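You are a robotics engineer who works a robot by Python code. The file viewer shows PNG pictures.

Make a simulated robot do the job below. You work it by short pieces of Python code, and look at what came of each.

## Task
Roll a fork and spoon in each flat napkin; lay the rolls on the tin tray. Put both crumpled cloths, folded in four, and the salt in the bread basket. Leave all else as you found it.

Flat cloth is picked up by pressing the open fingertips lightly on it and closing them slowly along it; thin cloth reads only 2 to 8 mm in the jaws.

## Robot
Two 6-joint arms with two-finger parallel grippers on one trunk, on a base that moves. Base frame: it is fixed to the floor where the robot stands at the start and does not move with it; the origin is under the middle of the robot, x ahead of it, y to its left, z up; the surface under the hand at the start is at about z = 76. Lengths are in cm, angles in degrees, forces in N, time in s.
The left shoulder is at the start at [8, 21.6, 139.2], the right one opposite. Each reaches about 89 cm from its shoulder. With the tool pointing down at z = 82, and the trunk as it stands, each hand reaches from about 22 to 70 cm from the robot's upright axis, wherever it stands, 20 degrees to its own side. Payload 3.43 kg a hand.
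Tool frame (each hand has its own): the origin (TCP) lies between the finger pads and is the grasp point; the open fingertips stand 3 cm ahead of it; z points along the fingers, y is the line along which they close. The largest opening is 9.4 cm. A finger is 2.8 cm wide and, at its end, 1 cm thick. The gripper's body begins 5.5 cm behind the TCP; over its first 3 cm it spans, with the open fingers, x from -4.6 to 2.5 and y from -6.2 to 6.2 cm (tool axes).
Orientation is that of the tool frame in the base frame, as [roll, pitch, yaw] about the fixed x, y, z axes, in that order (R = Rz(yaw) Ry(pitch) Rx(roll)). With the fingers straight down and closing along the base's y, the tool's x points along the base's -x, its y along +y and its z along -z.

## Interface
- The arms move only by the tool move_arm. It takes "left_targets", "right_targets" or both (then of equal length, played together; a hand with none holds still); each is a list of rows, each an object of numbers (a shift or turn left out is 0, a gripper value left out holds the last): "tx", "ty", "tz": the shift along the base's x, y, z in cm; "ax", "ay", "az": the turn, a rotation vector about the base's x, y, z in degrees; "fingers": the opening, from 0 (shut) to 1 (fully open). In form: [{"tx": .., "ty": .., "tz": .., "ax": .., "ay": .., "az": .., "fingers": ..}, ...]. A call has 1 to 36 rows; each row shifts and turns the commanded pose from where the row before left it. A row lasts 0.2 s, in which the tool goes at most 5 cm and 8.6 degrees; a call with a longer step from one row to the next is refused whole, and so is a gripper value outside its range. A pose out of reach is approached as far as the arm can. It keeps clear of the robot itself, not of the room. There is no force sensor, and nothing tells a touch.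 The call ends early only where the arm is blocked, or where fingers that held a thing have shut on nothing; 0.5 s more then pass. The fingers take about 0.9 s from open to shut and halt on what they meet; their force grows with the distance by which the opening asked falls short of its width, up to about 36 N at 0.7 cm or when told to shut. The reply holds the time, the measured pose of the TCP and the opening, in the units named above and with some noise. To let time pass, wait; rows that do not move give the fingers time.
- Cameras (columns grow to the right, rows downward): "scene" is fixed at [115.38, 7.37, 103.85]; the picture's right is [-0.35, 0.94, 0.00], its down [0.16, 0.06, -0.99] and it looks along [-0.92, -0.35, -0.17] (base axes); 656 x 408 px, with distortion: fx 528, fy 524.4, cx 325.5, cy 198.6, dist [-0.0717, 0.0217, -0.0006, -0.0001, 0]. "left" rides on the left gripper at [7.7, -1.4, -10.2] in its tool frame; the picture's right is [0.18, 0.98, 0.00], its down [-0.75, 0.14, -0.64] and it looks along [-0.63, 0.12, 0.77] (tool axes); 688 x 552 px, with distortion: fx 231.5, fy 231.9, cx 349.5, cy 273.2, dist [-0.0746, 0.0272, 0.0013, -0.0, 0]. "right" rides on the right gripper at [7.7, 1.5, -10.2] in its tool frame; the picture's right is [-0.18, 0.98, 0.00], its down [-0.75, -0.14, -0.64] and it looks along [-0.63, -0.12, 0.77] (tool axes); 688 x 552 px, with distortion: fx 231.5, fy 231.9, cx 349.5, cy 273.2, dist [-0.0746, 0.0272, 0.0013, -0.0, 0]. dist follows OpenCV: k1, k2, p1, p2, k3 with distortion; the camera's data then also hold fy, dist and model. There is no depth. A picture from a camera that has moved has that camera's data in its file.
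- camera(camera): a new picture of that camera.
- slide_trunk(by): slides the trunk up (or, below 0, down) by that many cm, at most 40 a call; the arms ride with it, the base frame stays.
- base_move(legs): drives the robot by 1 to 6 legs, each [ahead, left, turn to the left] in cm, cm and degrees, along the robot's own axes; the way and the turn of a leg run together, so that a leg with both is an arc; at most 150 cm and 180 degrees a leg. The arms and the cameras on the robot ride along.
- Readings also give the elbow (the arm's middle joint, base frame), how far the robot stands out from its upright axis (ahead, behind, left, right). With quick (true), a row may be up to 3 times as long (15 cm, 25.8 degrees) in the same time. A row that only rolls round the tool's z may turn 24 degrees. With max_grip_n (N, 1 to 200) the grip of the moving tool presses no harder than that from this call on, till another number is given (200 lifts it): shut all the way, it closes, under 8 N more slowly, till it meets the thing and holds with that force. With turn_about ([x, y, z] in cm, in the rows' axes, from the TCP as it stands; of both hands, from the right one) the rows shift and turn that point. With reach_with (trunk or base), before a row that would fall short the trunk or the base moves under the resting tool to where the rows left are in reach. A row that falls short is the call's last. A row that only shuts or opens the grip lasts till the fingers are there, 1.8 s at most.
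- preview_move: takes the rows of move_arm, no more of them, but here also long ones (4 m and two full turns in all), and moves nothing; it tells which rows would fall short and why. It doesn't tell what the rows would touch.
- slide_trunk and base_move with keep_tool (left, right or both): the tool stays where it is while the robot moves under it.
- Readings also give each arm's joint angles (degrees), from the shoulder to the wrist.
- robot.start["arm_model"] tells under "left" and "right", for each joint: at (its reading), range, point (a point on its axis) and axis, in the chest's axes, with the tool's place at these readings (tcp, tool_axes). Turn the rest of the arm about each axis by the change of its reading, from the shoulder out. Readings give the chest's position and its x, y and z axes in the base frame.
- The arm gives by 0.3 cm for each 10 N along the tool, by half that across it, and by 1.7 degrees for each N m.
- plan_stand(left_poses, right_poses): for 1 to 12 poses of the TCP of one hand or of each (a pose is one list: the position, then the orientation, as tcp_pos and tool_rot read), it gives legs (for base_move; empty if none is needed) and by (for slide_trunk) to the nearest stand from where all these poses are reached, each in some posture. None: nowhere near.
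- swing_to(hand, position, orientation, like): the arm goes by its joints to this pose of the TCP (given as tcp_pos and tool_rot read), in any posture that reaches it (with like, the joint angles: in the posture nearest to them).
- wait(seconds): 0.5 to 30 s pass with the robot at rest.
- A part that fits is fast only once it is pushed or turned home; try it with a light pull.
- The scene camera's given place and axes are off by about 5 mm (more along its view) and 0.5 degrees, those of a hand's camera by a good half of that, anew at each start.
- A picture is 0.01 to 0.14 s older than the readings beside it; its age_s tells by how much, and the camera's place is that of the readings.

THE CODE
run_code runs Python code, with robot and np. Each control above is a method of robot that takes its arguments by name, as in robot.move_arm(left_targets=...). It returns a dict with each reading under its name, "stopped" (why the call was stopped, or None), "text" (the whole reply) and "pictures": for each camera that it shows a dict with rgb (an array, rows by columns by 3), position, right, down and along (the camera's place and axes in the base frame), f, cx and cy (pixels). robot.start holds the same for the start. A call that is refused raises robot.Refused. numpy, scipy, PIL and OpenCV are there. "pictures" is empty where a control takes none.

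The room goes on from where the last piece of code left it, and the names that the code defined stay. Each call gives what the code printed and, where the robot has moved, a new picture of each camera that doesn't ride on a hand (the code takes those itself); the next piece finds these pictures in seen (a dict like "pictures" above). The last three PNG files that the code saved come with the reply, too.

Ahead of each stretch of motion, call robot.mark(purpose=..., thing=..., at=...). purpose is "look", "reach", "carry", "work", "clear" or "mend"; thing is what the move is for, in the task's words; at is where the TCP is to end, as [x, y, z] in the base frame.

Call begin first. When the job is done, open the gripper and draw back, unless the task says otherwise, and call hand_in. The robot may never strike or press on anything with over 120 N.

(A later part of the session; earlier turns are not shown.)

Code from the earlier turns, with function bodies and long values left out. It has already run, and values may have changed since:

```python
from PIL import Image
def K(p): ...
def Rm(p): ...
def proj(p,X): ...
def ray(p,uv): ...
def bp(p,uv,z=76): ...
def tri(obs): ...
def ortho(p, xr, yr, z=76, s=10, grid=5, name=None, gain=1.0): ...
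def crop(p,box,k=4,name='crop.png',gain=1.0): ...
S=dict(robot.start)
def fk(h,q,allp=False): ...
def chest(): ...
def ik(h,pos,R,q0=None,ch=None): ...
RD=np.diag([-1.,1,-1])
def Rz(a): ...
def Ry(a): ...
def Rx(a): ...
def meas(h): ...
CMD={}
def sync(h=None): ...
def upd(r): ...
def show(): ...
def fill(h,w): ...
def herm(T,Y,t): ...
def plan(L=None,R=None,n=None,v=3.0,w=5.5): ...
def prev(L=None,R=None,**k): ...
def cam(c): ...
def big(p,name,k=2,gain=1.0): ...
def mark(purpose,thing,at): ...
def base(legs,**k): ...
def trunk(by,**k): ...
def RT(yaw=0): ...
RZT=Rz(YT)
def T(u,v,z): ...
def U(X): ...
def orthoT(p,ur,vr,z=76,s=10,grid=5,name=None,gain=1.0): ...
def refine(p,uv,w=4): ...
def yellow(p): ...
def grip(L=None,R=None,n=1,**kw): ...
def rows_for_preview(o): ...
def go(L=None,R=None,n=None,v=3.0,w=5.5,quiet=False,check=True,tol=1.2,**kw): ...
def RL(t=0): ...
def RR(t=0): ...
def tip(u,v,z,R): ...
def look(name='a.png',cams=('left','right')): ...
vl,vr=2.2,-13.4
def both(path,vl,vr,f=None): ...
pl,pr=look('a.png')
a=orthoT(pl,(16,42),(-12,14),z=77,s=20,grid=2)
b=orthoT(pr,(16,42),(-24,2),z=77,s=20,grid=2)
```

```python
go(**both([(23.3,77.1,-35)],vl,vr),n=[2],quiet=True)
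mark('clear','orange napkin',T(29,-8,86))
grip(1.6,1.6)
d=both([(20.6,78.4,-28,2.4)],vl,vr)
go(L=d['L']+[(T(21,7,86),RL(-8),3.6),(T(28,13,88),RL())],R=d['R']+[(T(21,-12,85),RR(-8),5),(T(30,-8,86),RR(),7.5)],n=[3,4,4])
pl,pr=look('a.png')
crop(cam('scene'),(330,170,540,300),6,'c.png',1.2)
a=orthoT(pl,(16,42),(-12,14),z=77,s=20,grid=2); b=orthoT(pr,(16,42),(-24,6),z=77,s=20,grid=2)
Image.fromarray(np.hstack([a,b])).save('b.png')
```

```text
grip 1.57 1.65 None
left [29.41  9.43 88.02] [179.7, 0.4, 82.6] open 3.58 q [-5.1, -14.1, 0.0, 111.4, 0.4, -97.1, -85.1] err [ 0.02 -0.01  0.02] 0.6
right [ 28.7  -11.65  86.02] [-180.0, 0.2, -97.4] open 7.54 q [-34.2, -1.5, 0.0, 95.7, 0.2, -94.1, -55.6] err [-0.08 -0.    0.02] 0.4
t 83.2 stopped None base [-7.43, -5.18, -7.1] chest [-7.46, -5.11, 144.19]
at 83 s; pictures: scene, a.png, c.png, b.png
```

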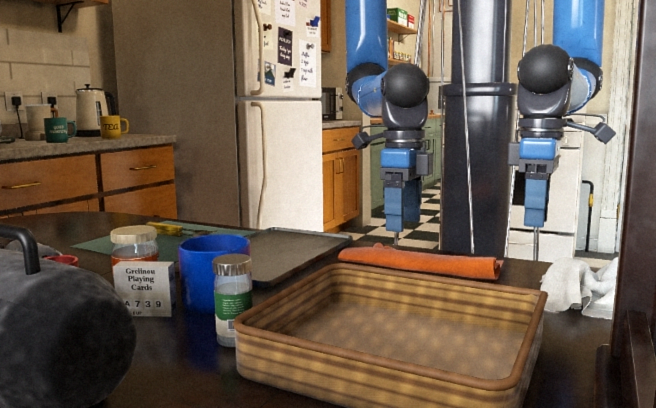

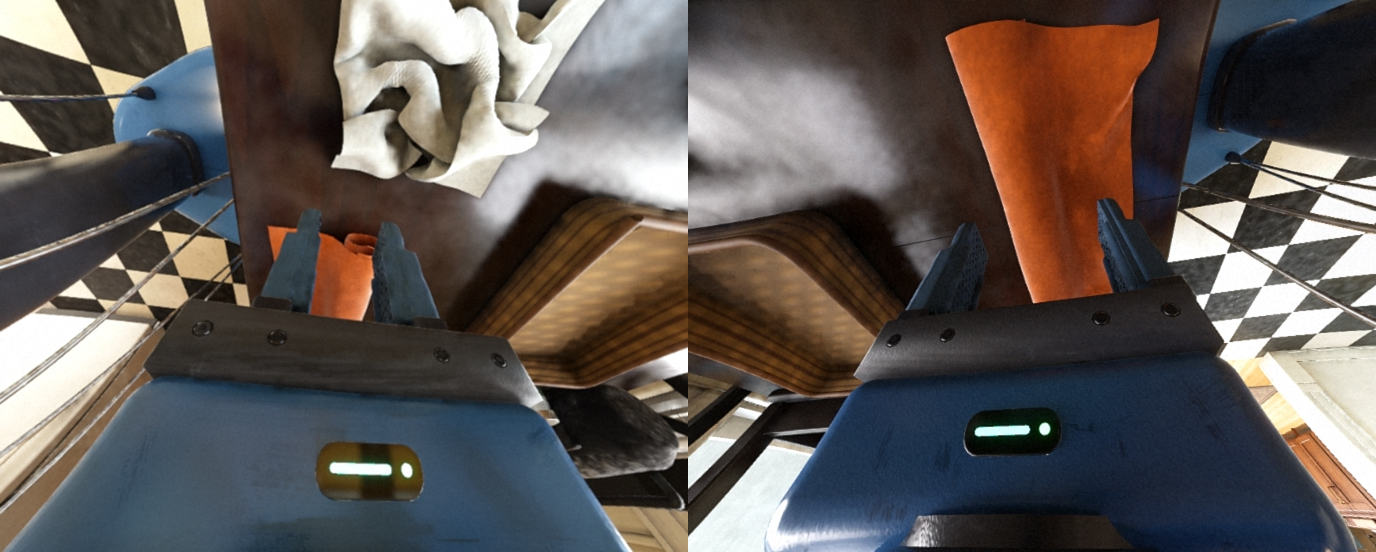

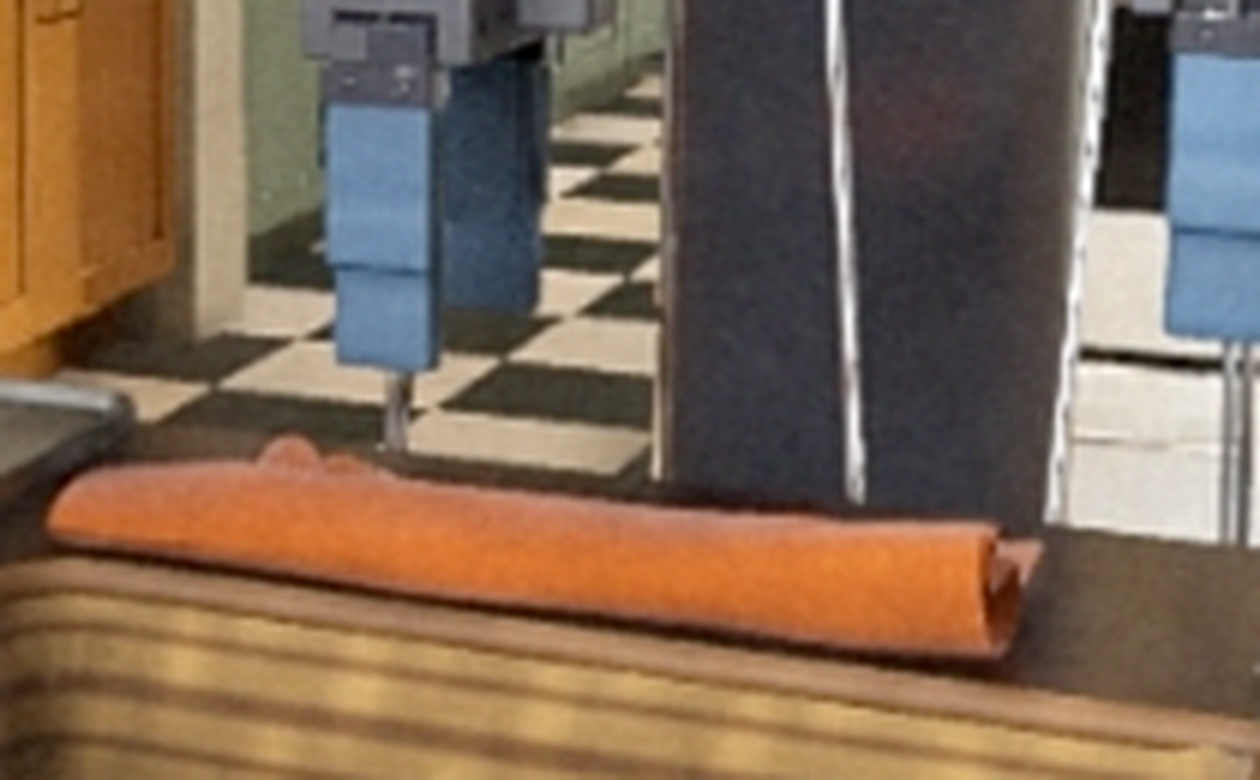

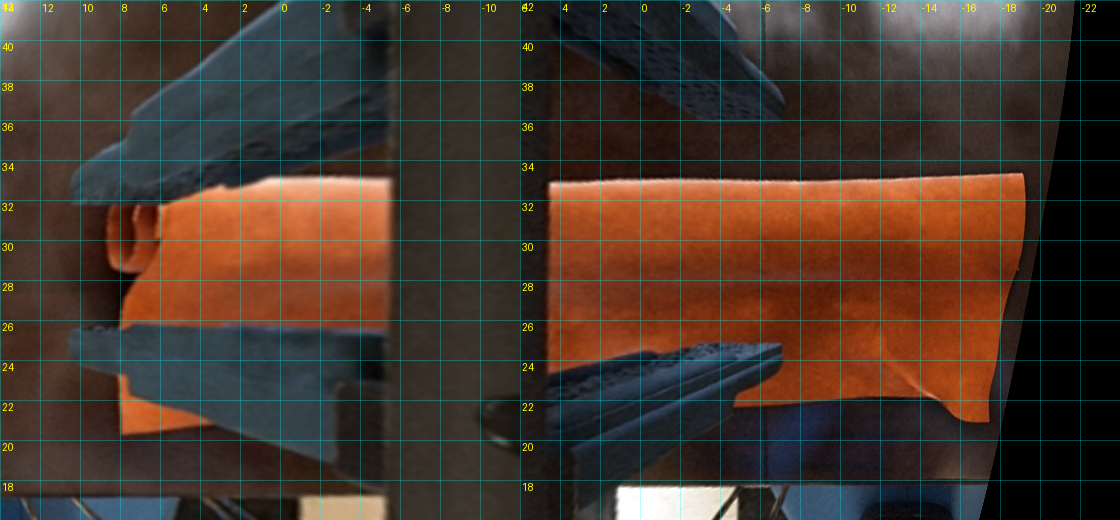

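```python
mark('reach','orange roll',T(30.5,-7.2,79.35))
go(R=[(T(30.5,-7.2,82),RR(),7.2),(T(30.5,-7.2,79.35),)],n=[3,3])
grip(R=0,n=5,max_grip_n=15)
pl,pr=look('a.png')
mark('carry','orange roll',T(34,-32,88))
go(R=[(T(30.0,-7.2,84),),(T(30.3,-8,88),)],n=[4,3])
pl,pr=look('b.png')
crop(cam('scene'),(330,170,540,300),6,'c.png',1.2)
```

```text
left [29.41  9.41 87.99] [179.7, 0.3, 82.6] open 3.58 q [-5.2, -14.1, 0.0, 111.4, 0.3, -97.0, -85.0] err [ 0.02 -0.03 -0.01] 0.5
right [ 29.35 -10.87  79.4 ] [-180.0, 0.3, -97.4] open 7.25 q [-34.9, 1.6, 0.0, 80.3, 0.2, -81.7, -55.0] err [-0.03  0.04  0.05] 0.4
t 84.6 stopped None base [-7.43, -5.18, -7.1] chest [-7.42, -5.1, 144.18]
grip 3.58 1.91 None
left [29.41  9.4  88.  ] [179.7, 0.3, 82.6] open 3.58 q [-5.2, -14.1, 0.0, 111.4, 0.3, -97.0, -85.0] err [ 0.02 -0.04 -0.  ] 0.5
right [ 28.99 -11.67  88.  ] [179.9, 0.2, -97.4] open 1.86 q [-34.0, -1.1, 0.0, 98.9, 0.2, -97.7, -55.8] err [-0.09  0.01  0.  ] 0.4
t 90.9 stopped None base [-7.43, -5.18, -7.1] chest [-7.42, -5.11, 144.18]
at 92 s; pictures: scene, a.png, b.png, c.png
```

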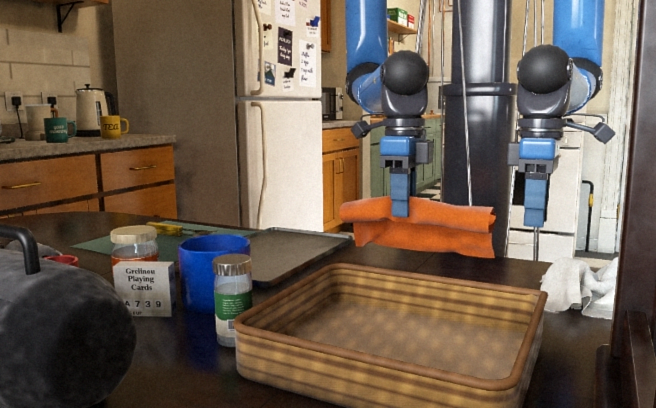

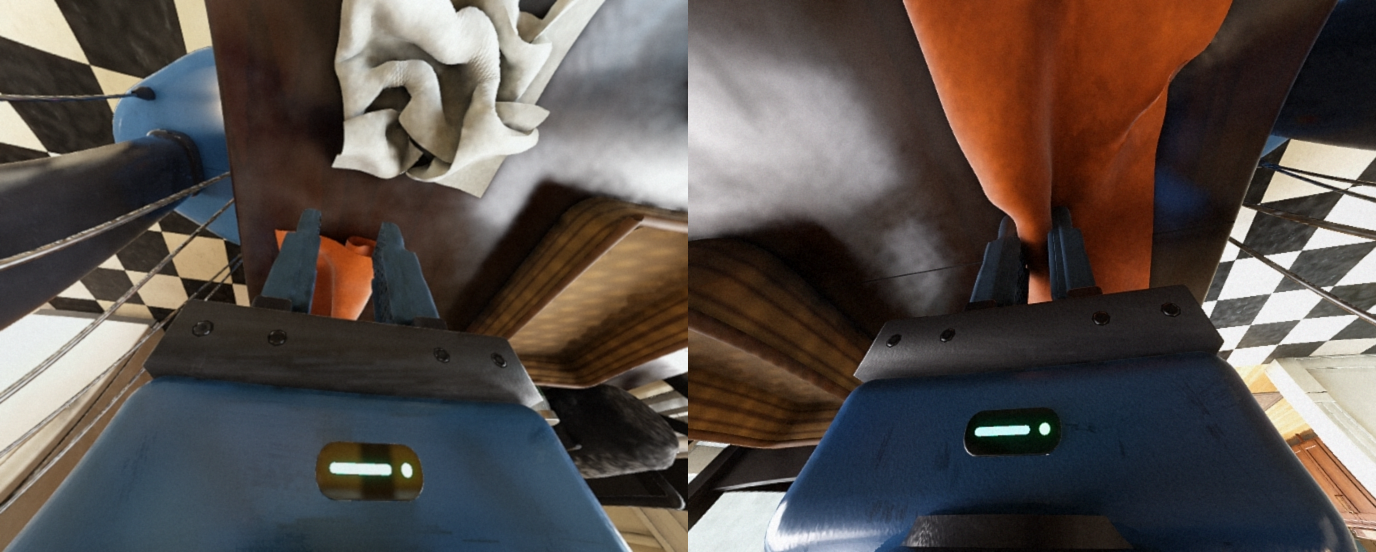

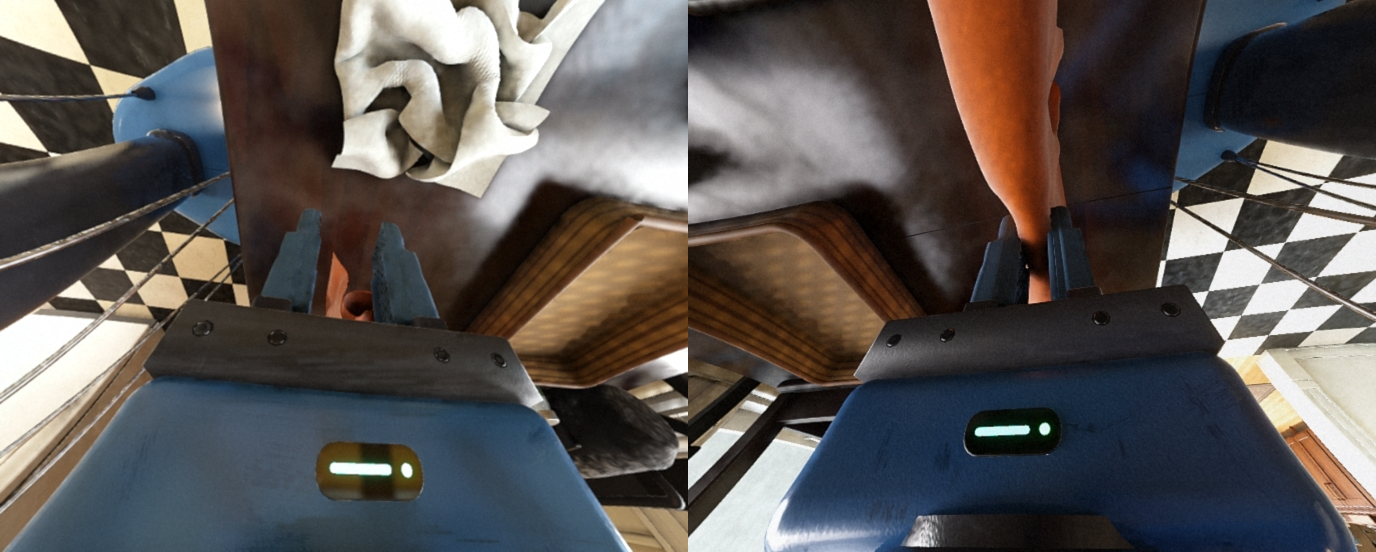

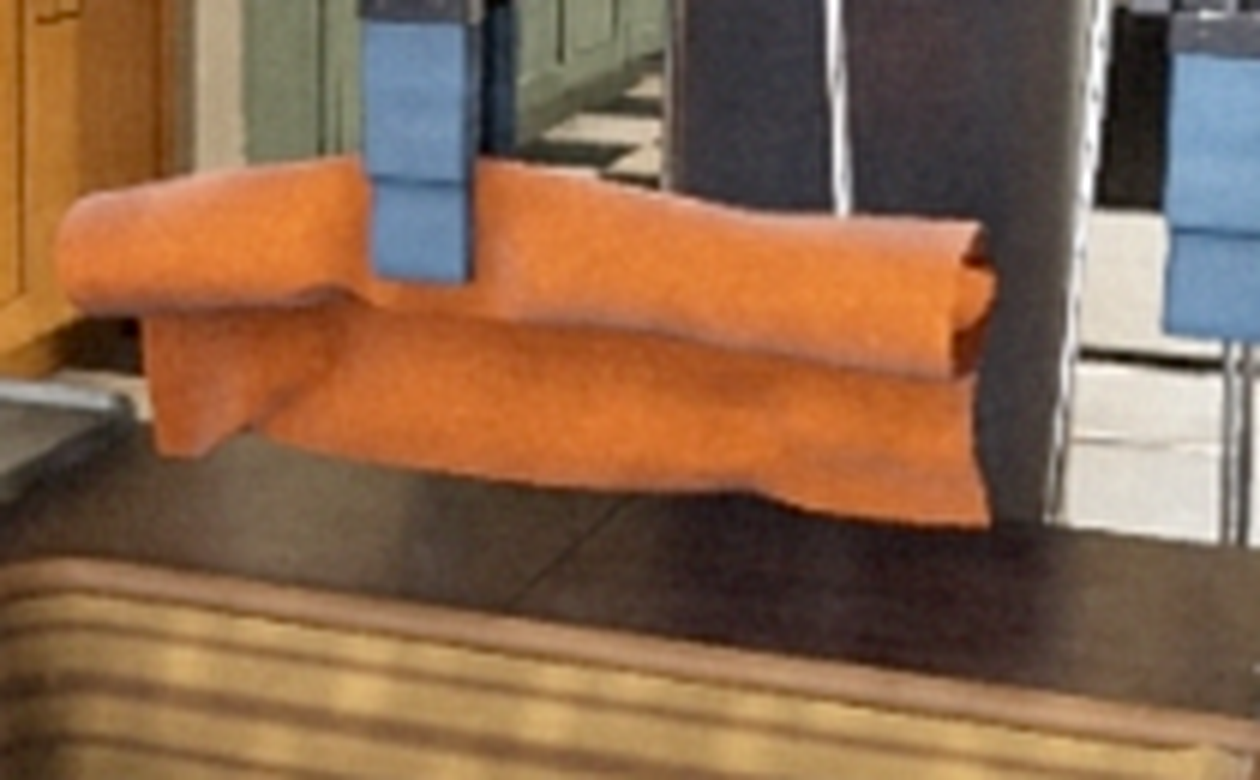

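```python
def RX(a,yaw=0): return RZT@Rx(a)@Rz(yaw)@RD
mark('carry','orange roll',T(32.6,-26,80.2))
go(R=[(T(32,-24,88.3),RT(40)),(T(32.6,-37,87),RT(0))],n=[None,None],v=2.6,w=6.5,quiet=True)
crop(cam('scene'),(200,170,410,300),6,'b.png',1.2)
go(R=[tip(32.6,-34.5,80.7,RX(-10)),tip(32.6,-31,78.6,RX(-22)),tip(32.6,-27.6,77.7,RX(-35))],n=[3,3,4])
pr=cam('right'); big(pr,'a.png')
crop(cam('scene'),(200,170,410,300),6,'c.png',1.2)
```

```text
left [29.4   9.42 87.99] [179.7, 0.3, 82.6] open 3.58 q [-5.2, -14.1, 0.0, 111.4, 0.3, -96.9, -84.9] err [ 0.01 -0.02 -0.01] 0.5
right [ 29.07 -29.72  80.24] [-144.7, 0.2, 172.6] open 1.84 q [-23.5, 0.6, 0.0, 75.9, -32.1, -91.8, 27.1] err [-0.08 -0.01  0.08] 0.5
t 98.5 stopped None base [-7.43, -5.18, -7.1] chest [-7.43, -5.09, 144.19]
at 99 s; pictures: scene, b.png, a.png, c.png
```

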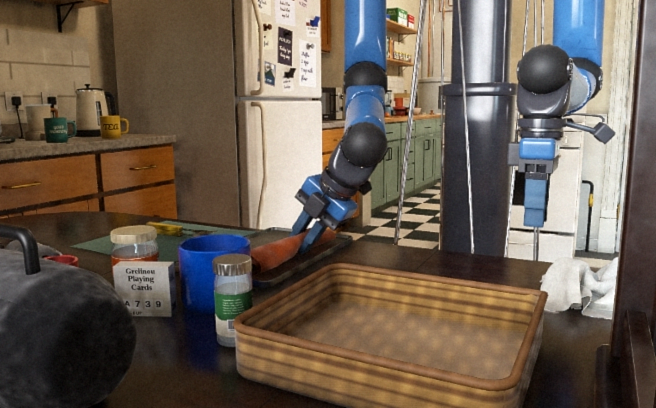

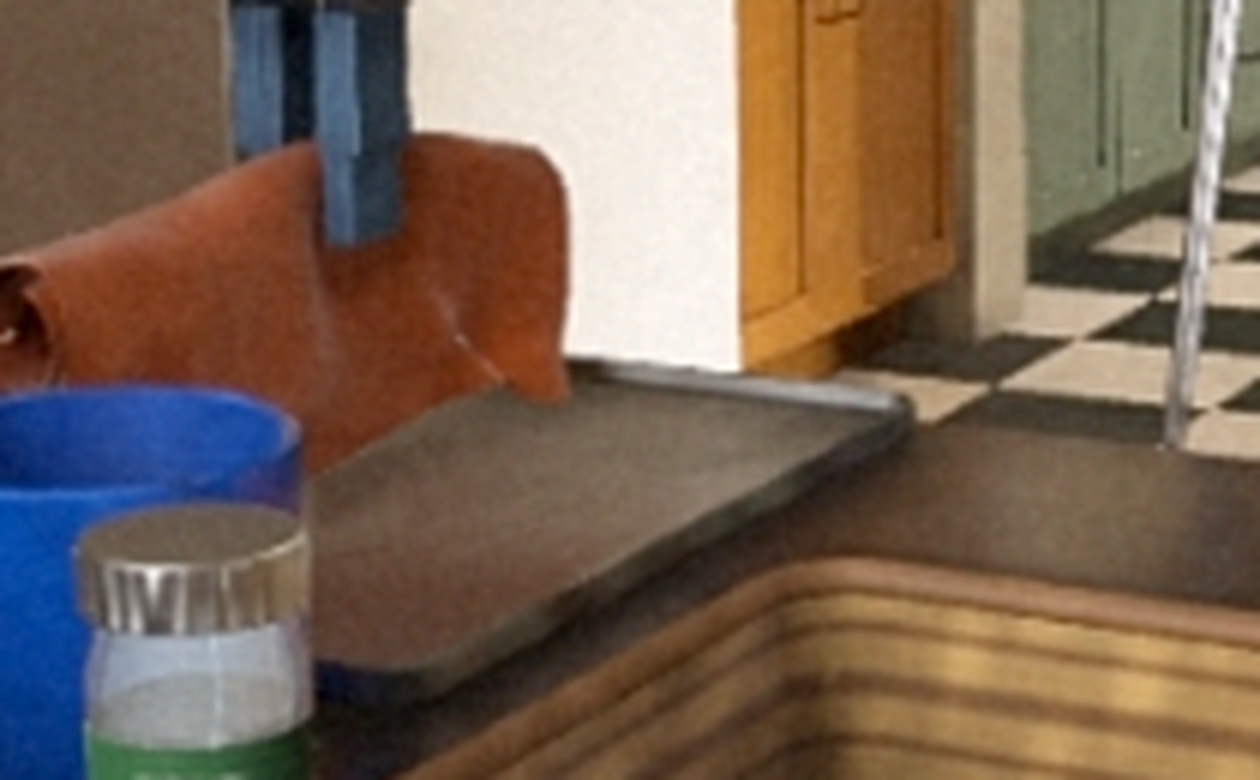

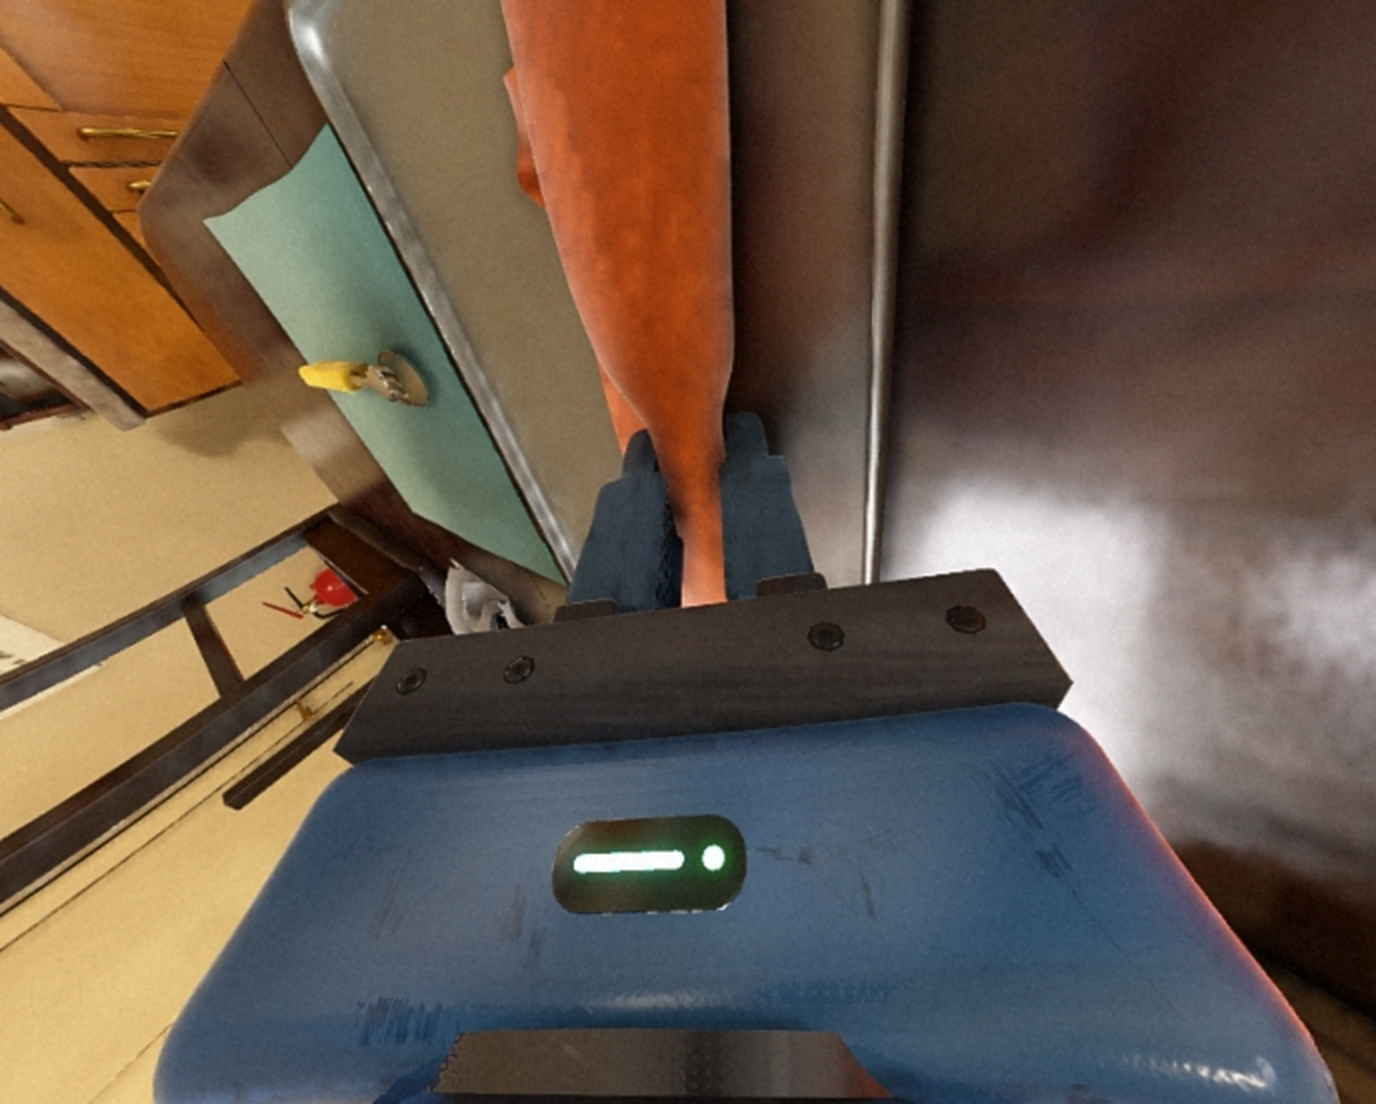

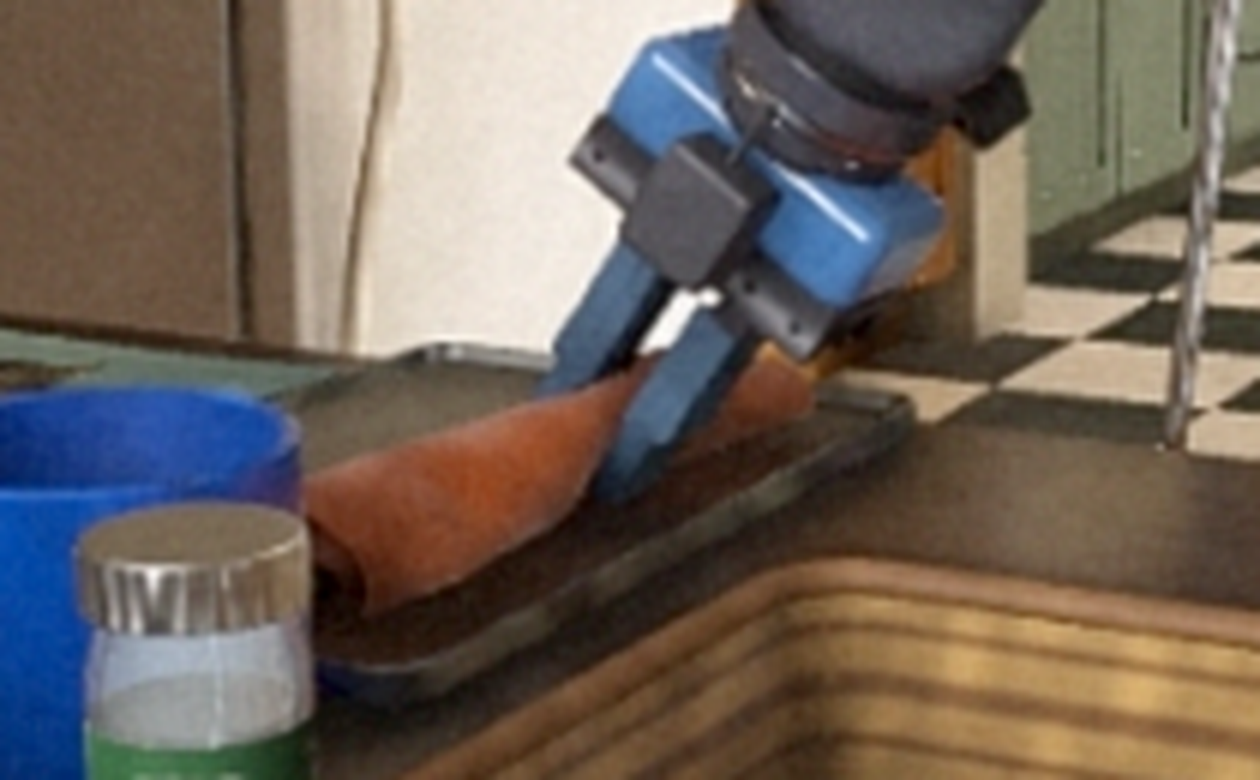

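```python
mark('clear','orange roll',T(30,-33,90))
CMD['right'][2]=1.85/9.4
go(R=[tip(32.6,-27.4,78.3,RX(-33))+(4.2,)],n=[4],quiet=True)
go(R=[tip(32.6,-26.0,81.5,RX(-25))+(4.4,),(T(28,-31,91),RT(0),4.4)],n=[4,5])
pr=cam('right'); big(pr,'a.png')
crop(cam('scene'),(200,170,410,300),6,'c.png',1.2)
orthoT(pr,(15,52),(-46,-18),z=77.5,s=22,grid=2,name='b.png')
```

```text
left [29.41  9.41 88.  ] [179.7, 0.3, 82.6] open 3.58 q [-5.2, -14.1, 0.0, 111.4, 0.3, -97.0, -85.0] err [ 0.02 -0.03 -0.  ] 0.5
right [ 23.84 -34.21  91.05] [-180.0, 0.2, 172.8] open 4.49 q [7.2, -13.6, 0.0, 116.5, 0.0, -102.7, -7.2] err [-0.11  0.01  0.05] 0.2
t 102.1 stopped None base [-7.43, -5.18, -7.1] chest [-7.42, -5.11, 144.18]
at 102 s; pictures: scene, a.png, c.png, b.png
```

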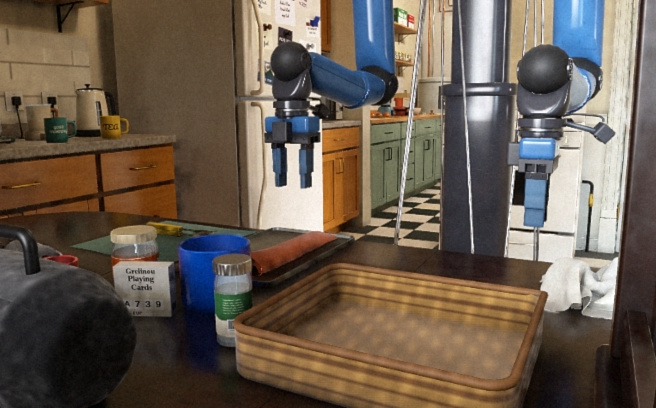

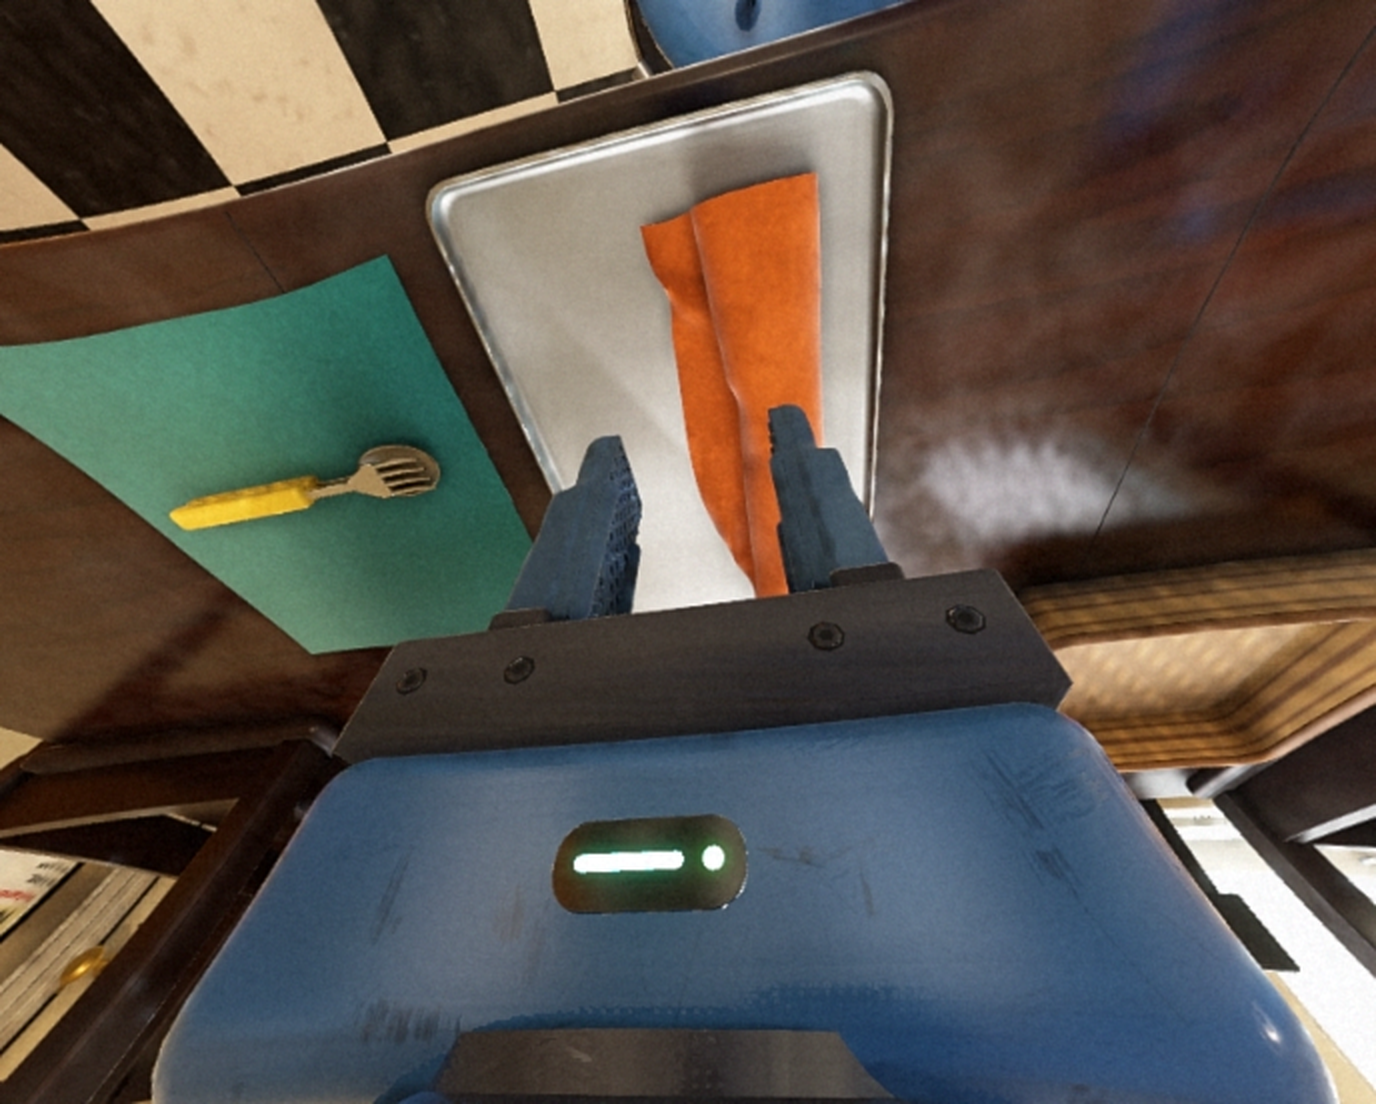

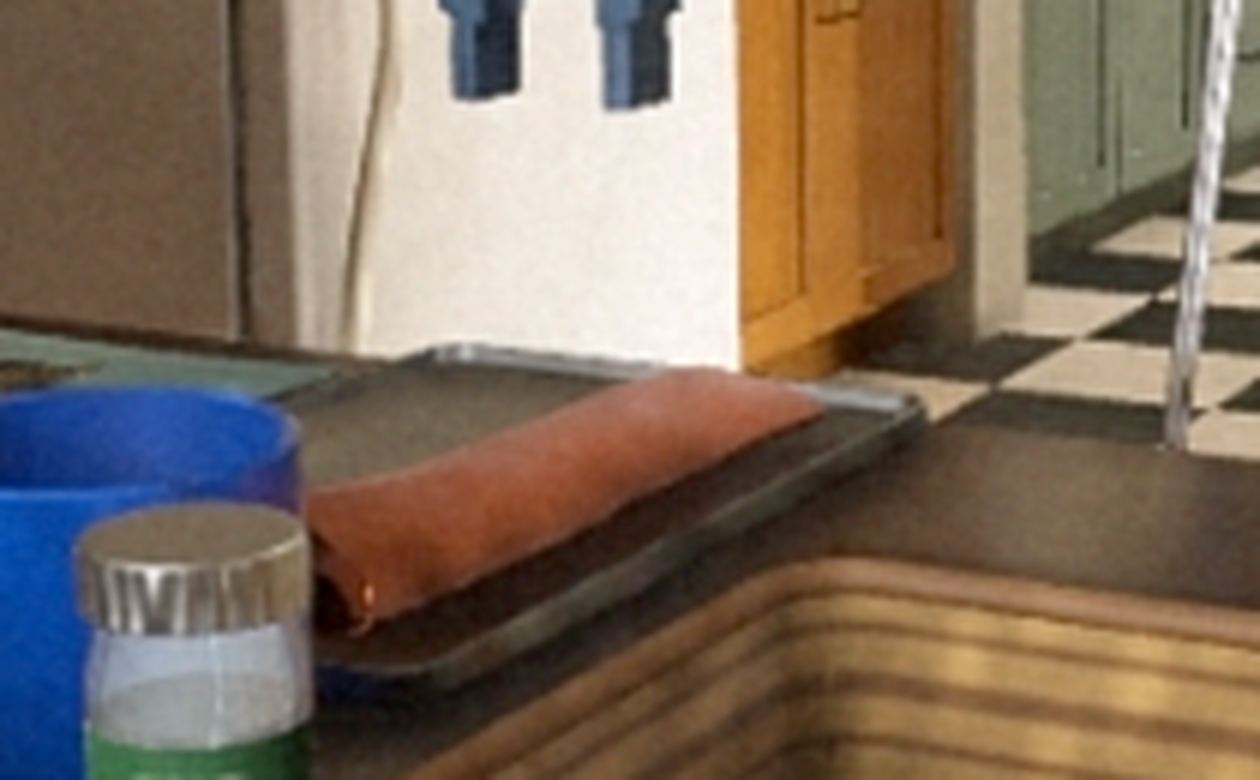

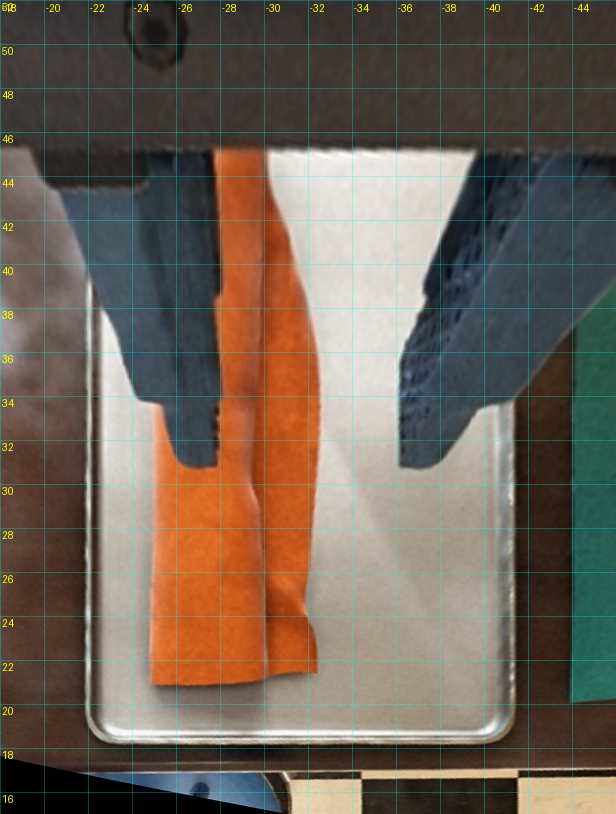

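```python
mark('reach','green napkin',T(23,-66,84))
base([[0,-52,0]])
print(U(np.r_[S['robot x, y, heading'][:2],0]))
pl0=cam('left')
vl,vr=-50.6,-66.2
go(L=[(T(24,vl+1,85),RL(),3.6)],R=[(T(24,vr-1,85),RR(),3.6)],w=7)
pl,pr=look('a.png')
a=orthoT(pl,(14,50),(-64,-36),z=76.1,s=20,grid=2); b=orthoT(pr,(14,50),(-78,-50),z=76.1,s=20,grid=2)
Image.fromarray(np.hstack([a,b])).save('b.png')
big(pl0,'c.png')
```

```text
left [ 22.87 -42.31  87.97] [179.7, 0.4, 83.1] open 3.58 q [-5.2, -14.1, 0.0, 111.4, 0.3, -97.0, -85.0] err [0. 0. 0.] 0.0
right [ 17.73 -85.93  91.04] [-179.8, 0.1, 173.3] open 4.49 q [7.0, -13.6, 0.0, 116.4, -0.1, -102.6, -7.0] err [0. 0. 0.] 0.0
t 105.8 stopped None base [-13.59, -57.58, -6.8] chest [-13.81, -57.11, 144.18]
[ -6.37 -58.82   0.  ]
left [ 17.75 -52.25  85.1 ] [179.9, -0.3, 83.1] open 3.58 q [-29.7, -14.8, 0.0, 106.8, -0.3, -92.0, -60.5] err [ 0.06 -0.06  0.1 ] 0.4
right [ 15.59 -69.76  84.97] [179.8, 0.1, -97.1] open 3.58 q [-29.0, -15.1, 0.0, 106.8, 0.1, -91.8, -60.6] err [ 0.08 -0.11 -0.03] 0.2
t 109.9 stopped None base [-13.59, -57.6, -6.8] chest [-13.83, -57.29, 144.18]
at 110 s; pictures: scene, a.png, b.png, c.png
```

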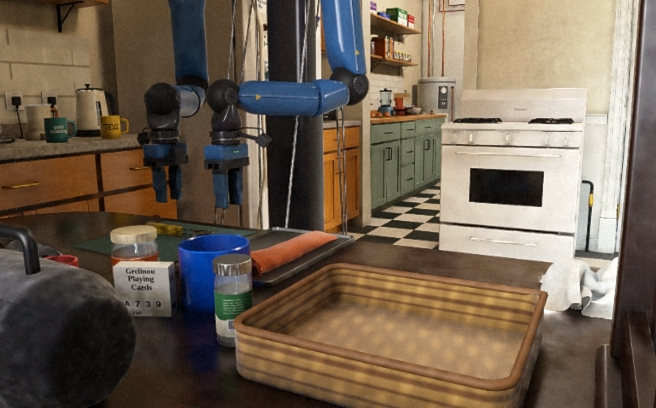

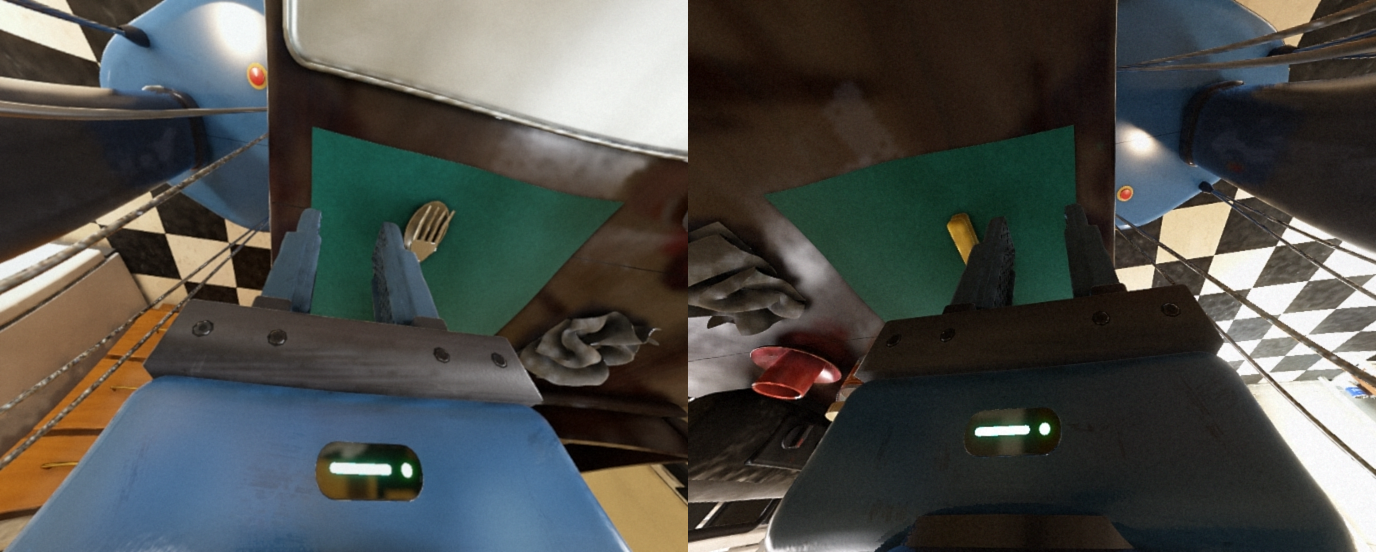

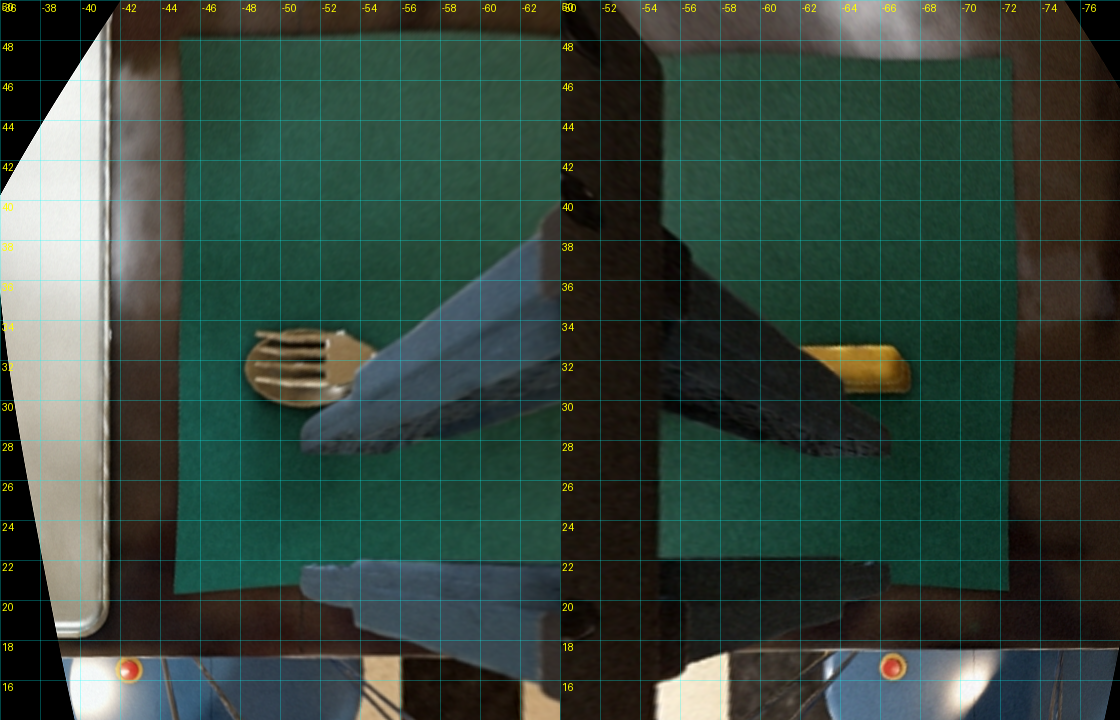

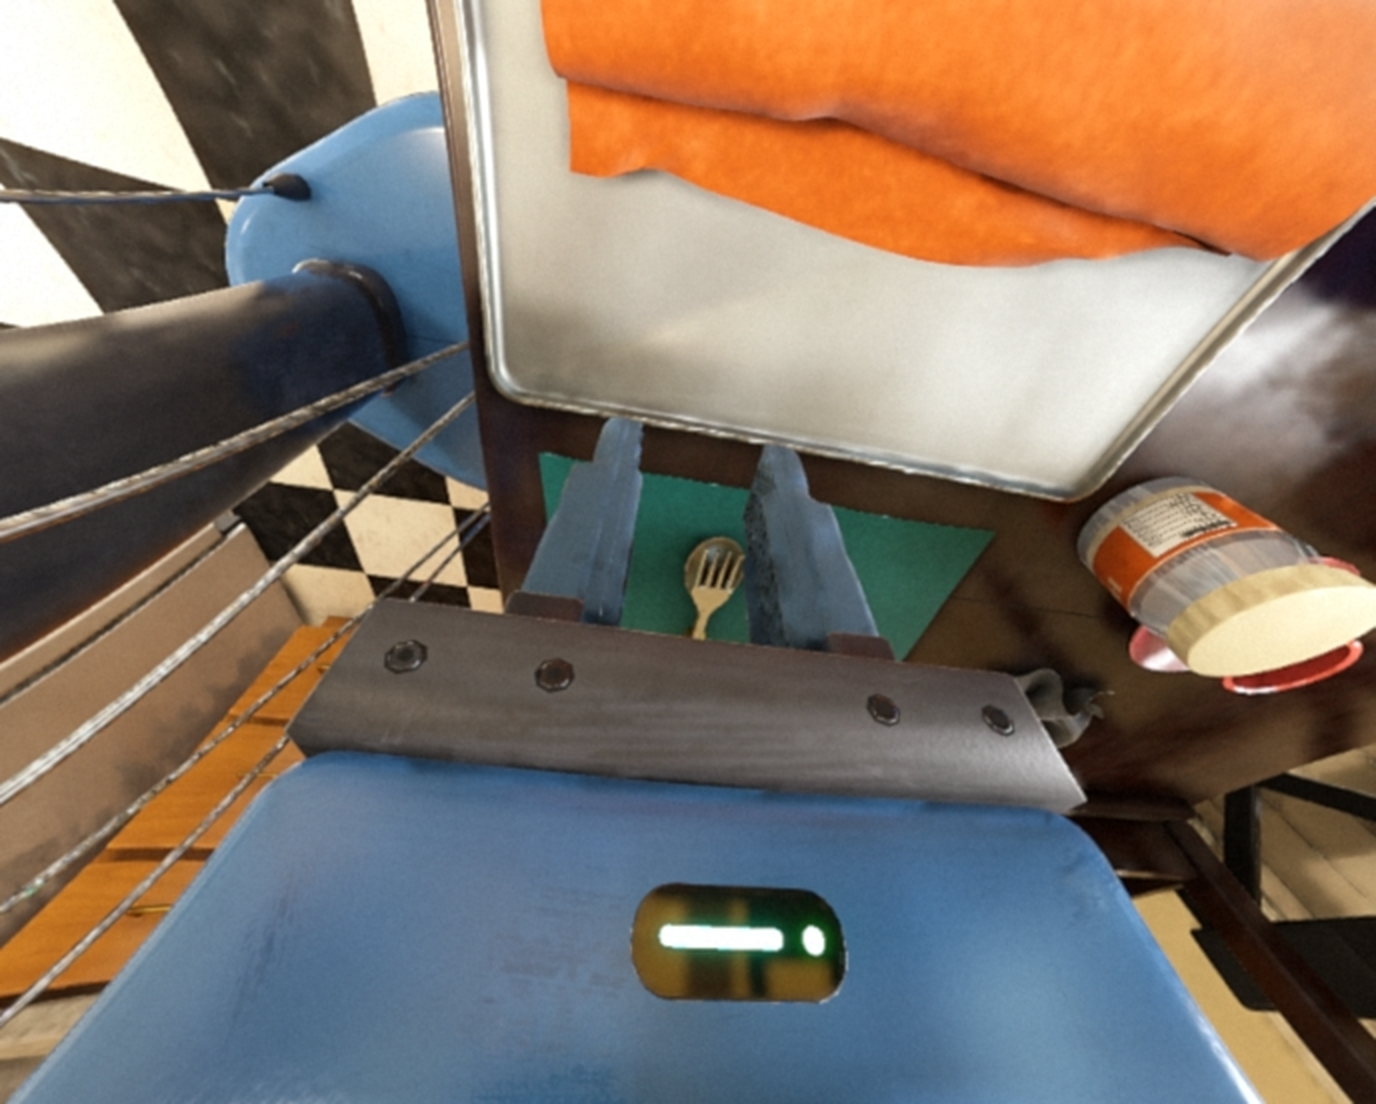

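```python
mark('reach','green napkin',T(22.75,vr,78.95))
go(**both([(22.75,77.5,0,3.6),(22.75,75.95,0)],vl,vr),n=[4,3])
grip(0,0,n=5,max_grip_n=25)
pl,pr=look('a.png')
assert min(S['left_opening'],S['right_opening'])>0.08
mark('work','green napkin',T(36.3,vr,80.5))
go(**both([(24.6,80.2,5),(28.8,82.3,15),(32.1,81.3,27),(34.2,79.1,35),(34.9,78.0,35)],vl,vr),n=[3,3,3,3,2])
pl,pr=look('b.png')
crop(cam('scene'),(70,170,280,300),6,'c.png',1.3)
```

```text
left [ 16.39 -53.09  79.15] [179.9, -0.3, 83.1] open 3.58 q [-33.0, -14.0, 0.0, 95.2, -0.3, -81.3, -57.2] err [ 0.07 -0.07  0.2 ] 0.4
right [ 14.49 -68.56  79.14] [179.9, 0.1, -97.1] open 3.58 q [-32.4, -14.3, 0.0, 95.4, 0.1, -81.2, -57.2] err [ 0.1  -0.06  0.19] 0.1
t 111.5 stopped None base [-13.59, -57.6, -6.8] chest [-13.89, -57.28, 144.21]
grip 0.2 0.2 None
left [ 30.14 -54.77  80.55] [-145.0, -0.2, 83.0] open 0.2 q [-16.6, 34.0, 0.0, 26.5, 9.1, -94.3, -75.7] err [ 0.05 -0.03  0.09] 0.2
right [ 28.24 -70.25  80.38] [145.0, -0.1, -97.0] open 0.2 q [-16.1, 33.7, 0.0, 26.7, 9.3, -94.3, -75.7] err [ 0.08 -0.03 -0.08] 0.1
t 124.2 stopped None base [-13.6, -57.6, -6.8] chest [-13.82, -57.29, 144.18]
at 124 s; pictures: scene, a.png, b.png, c.png
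```

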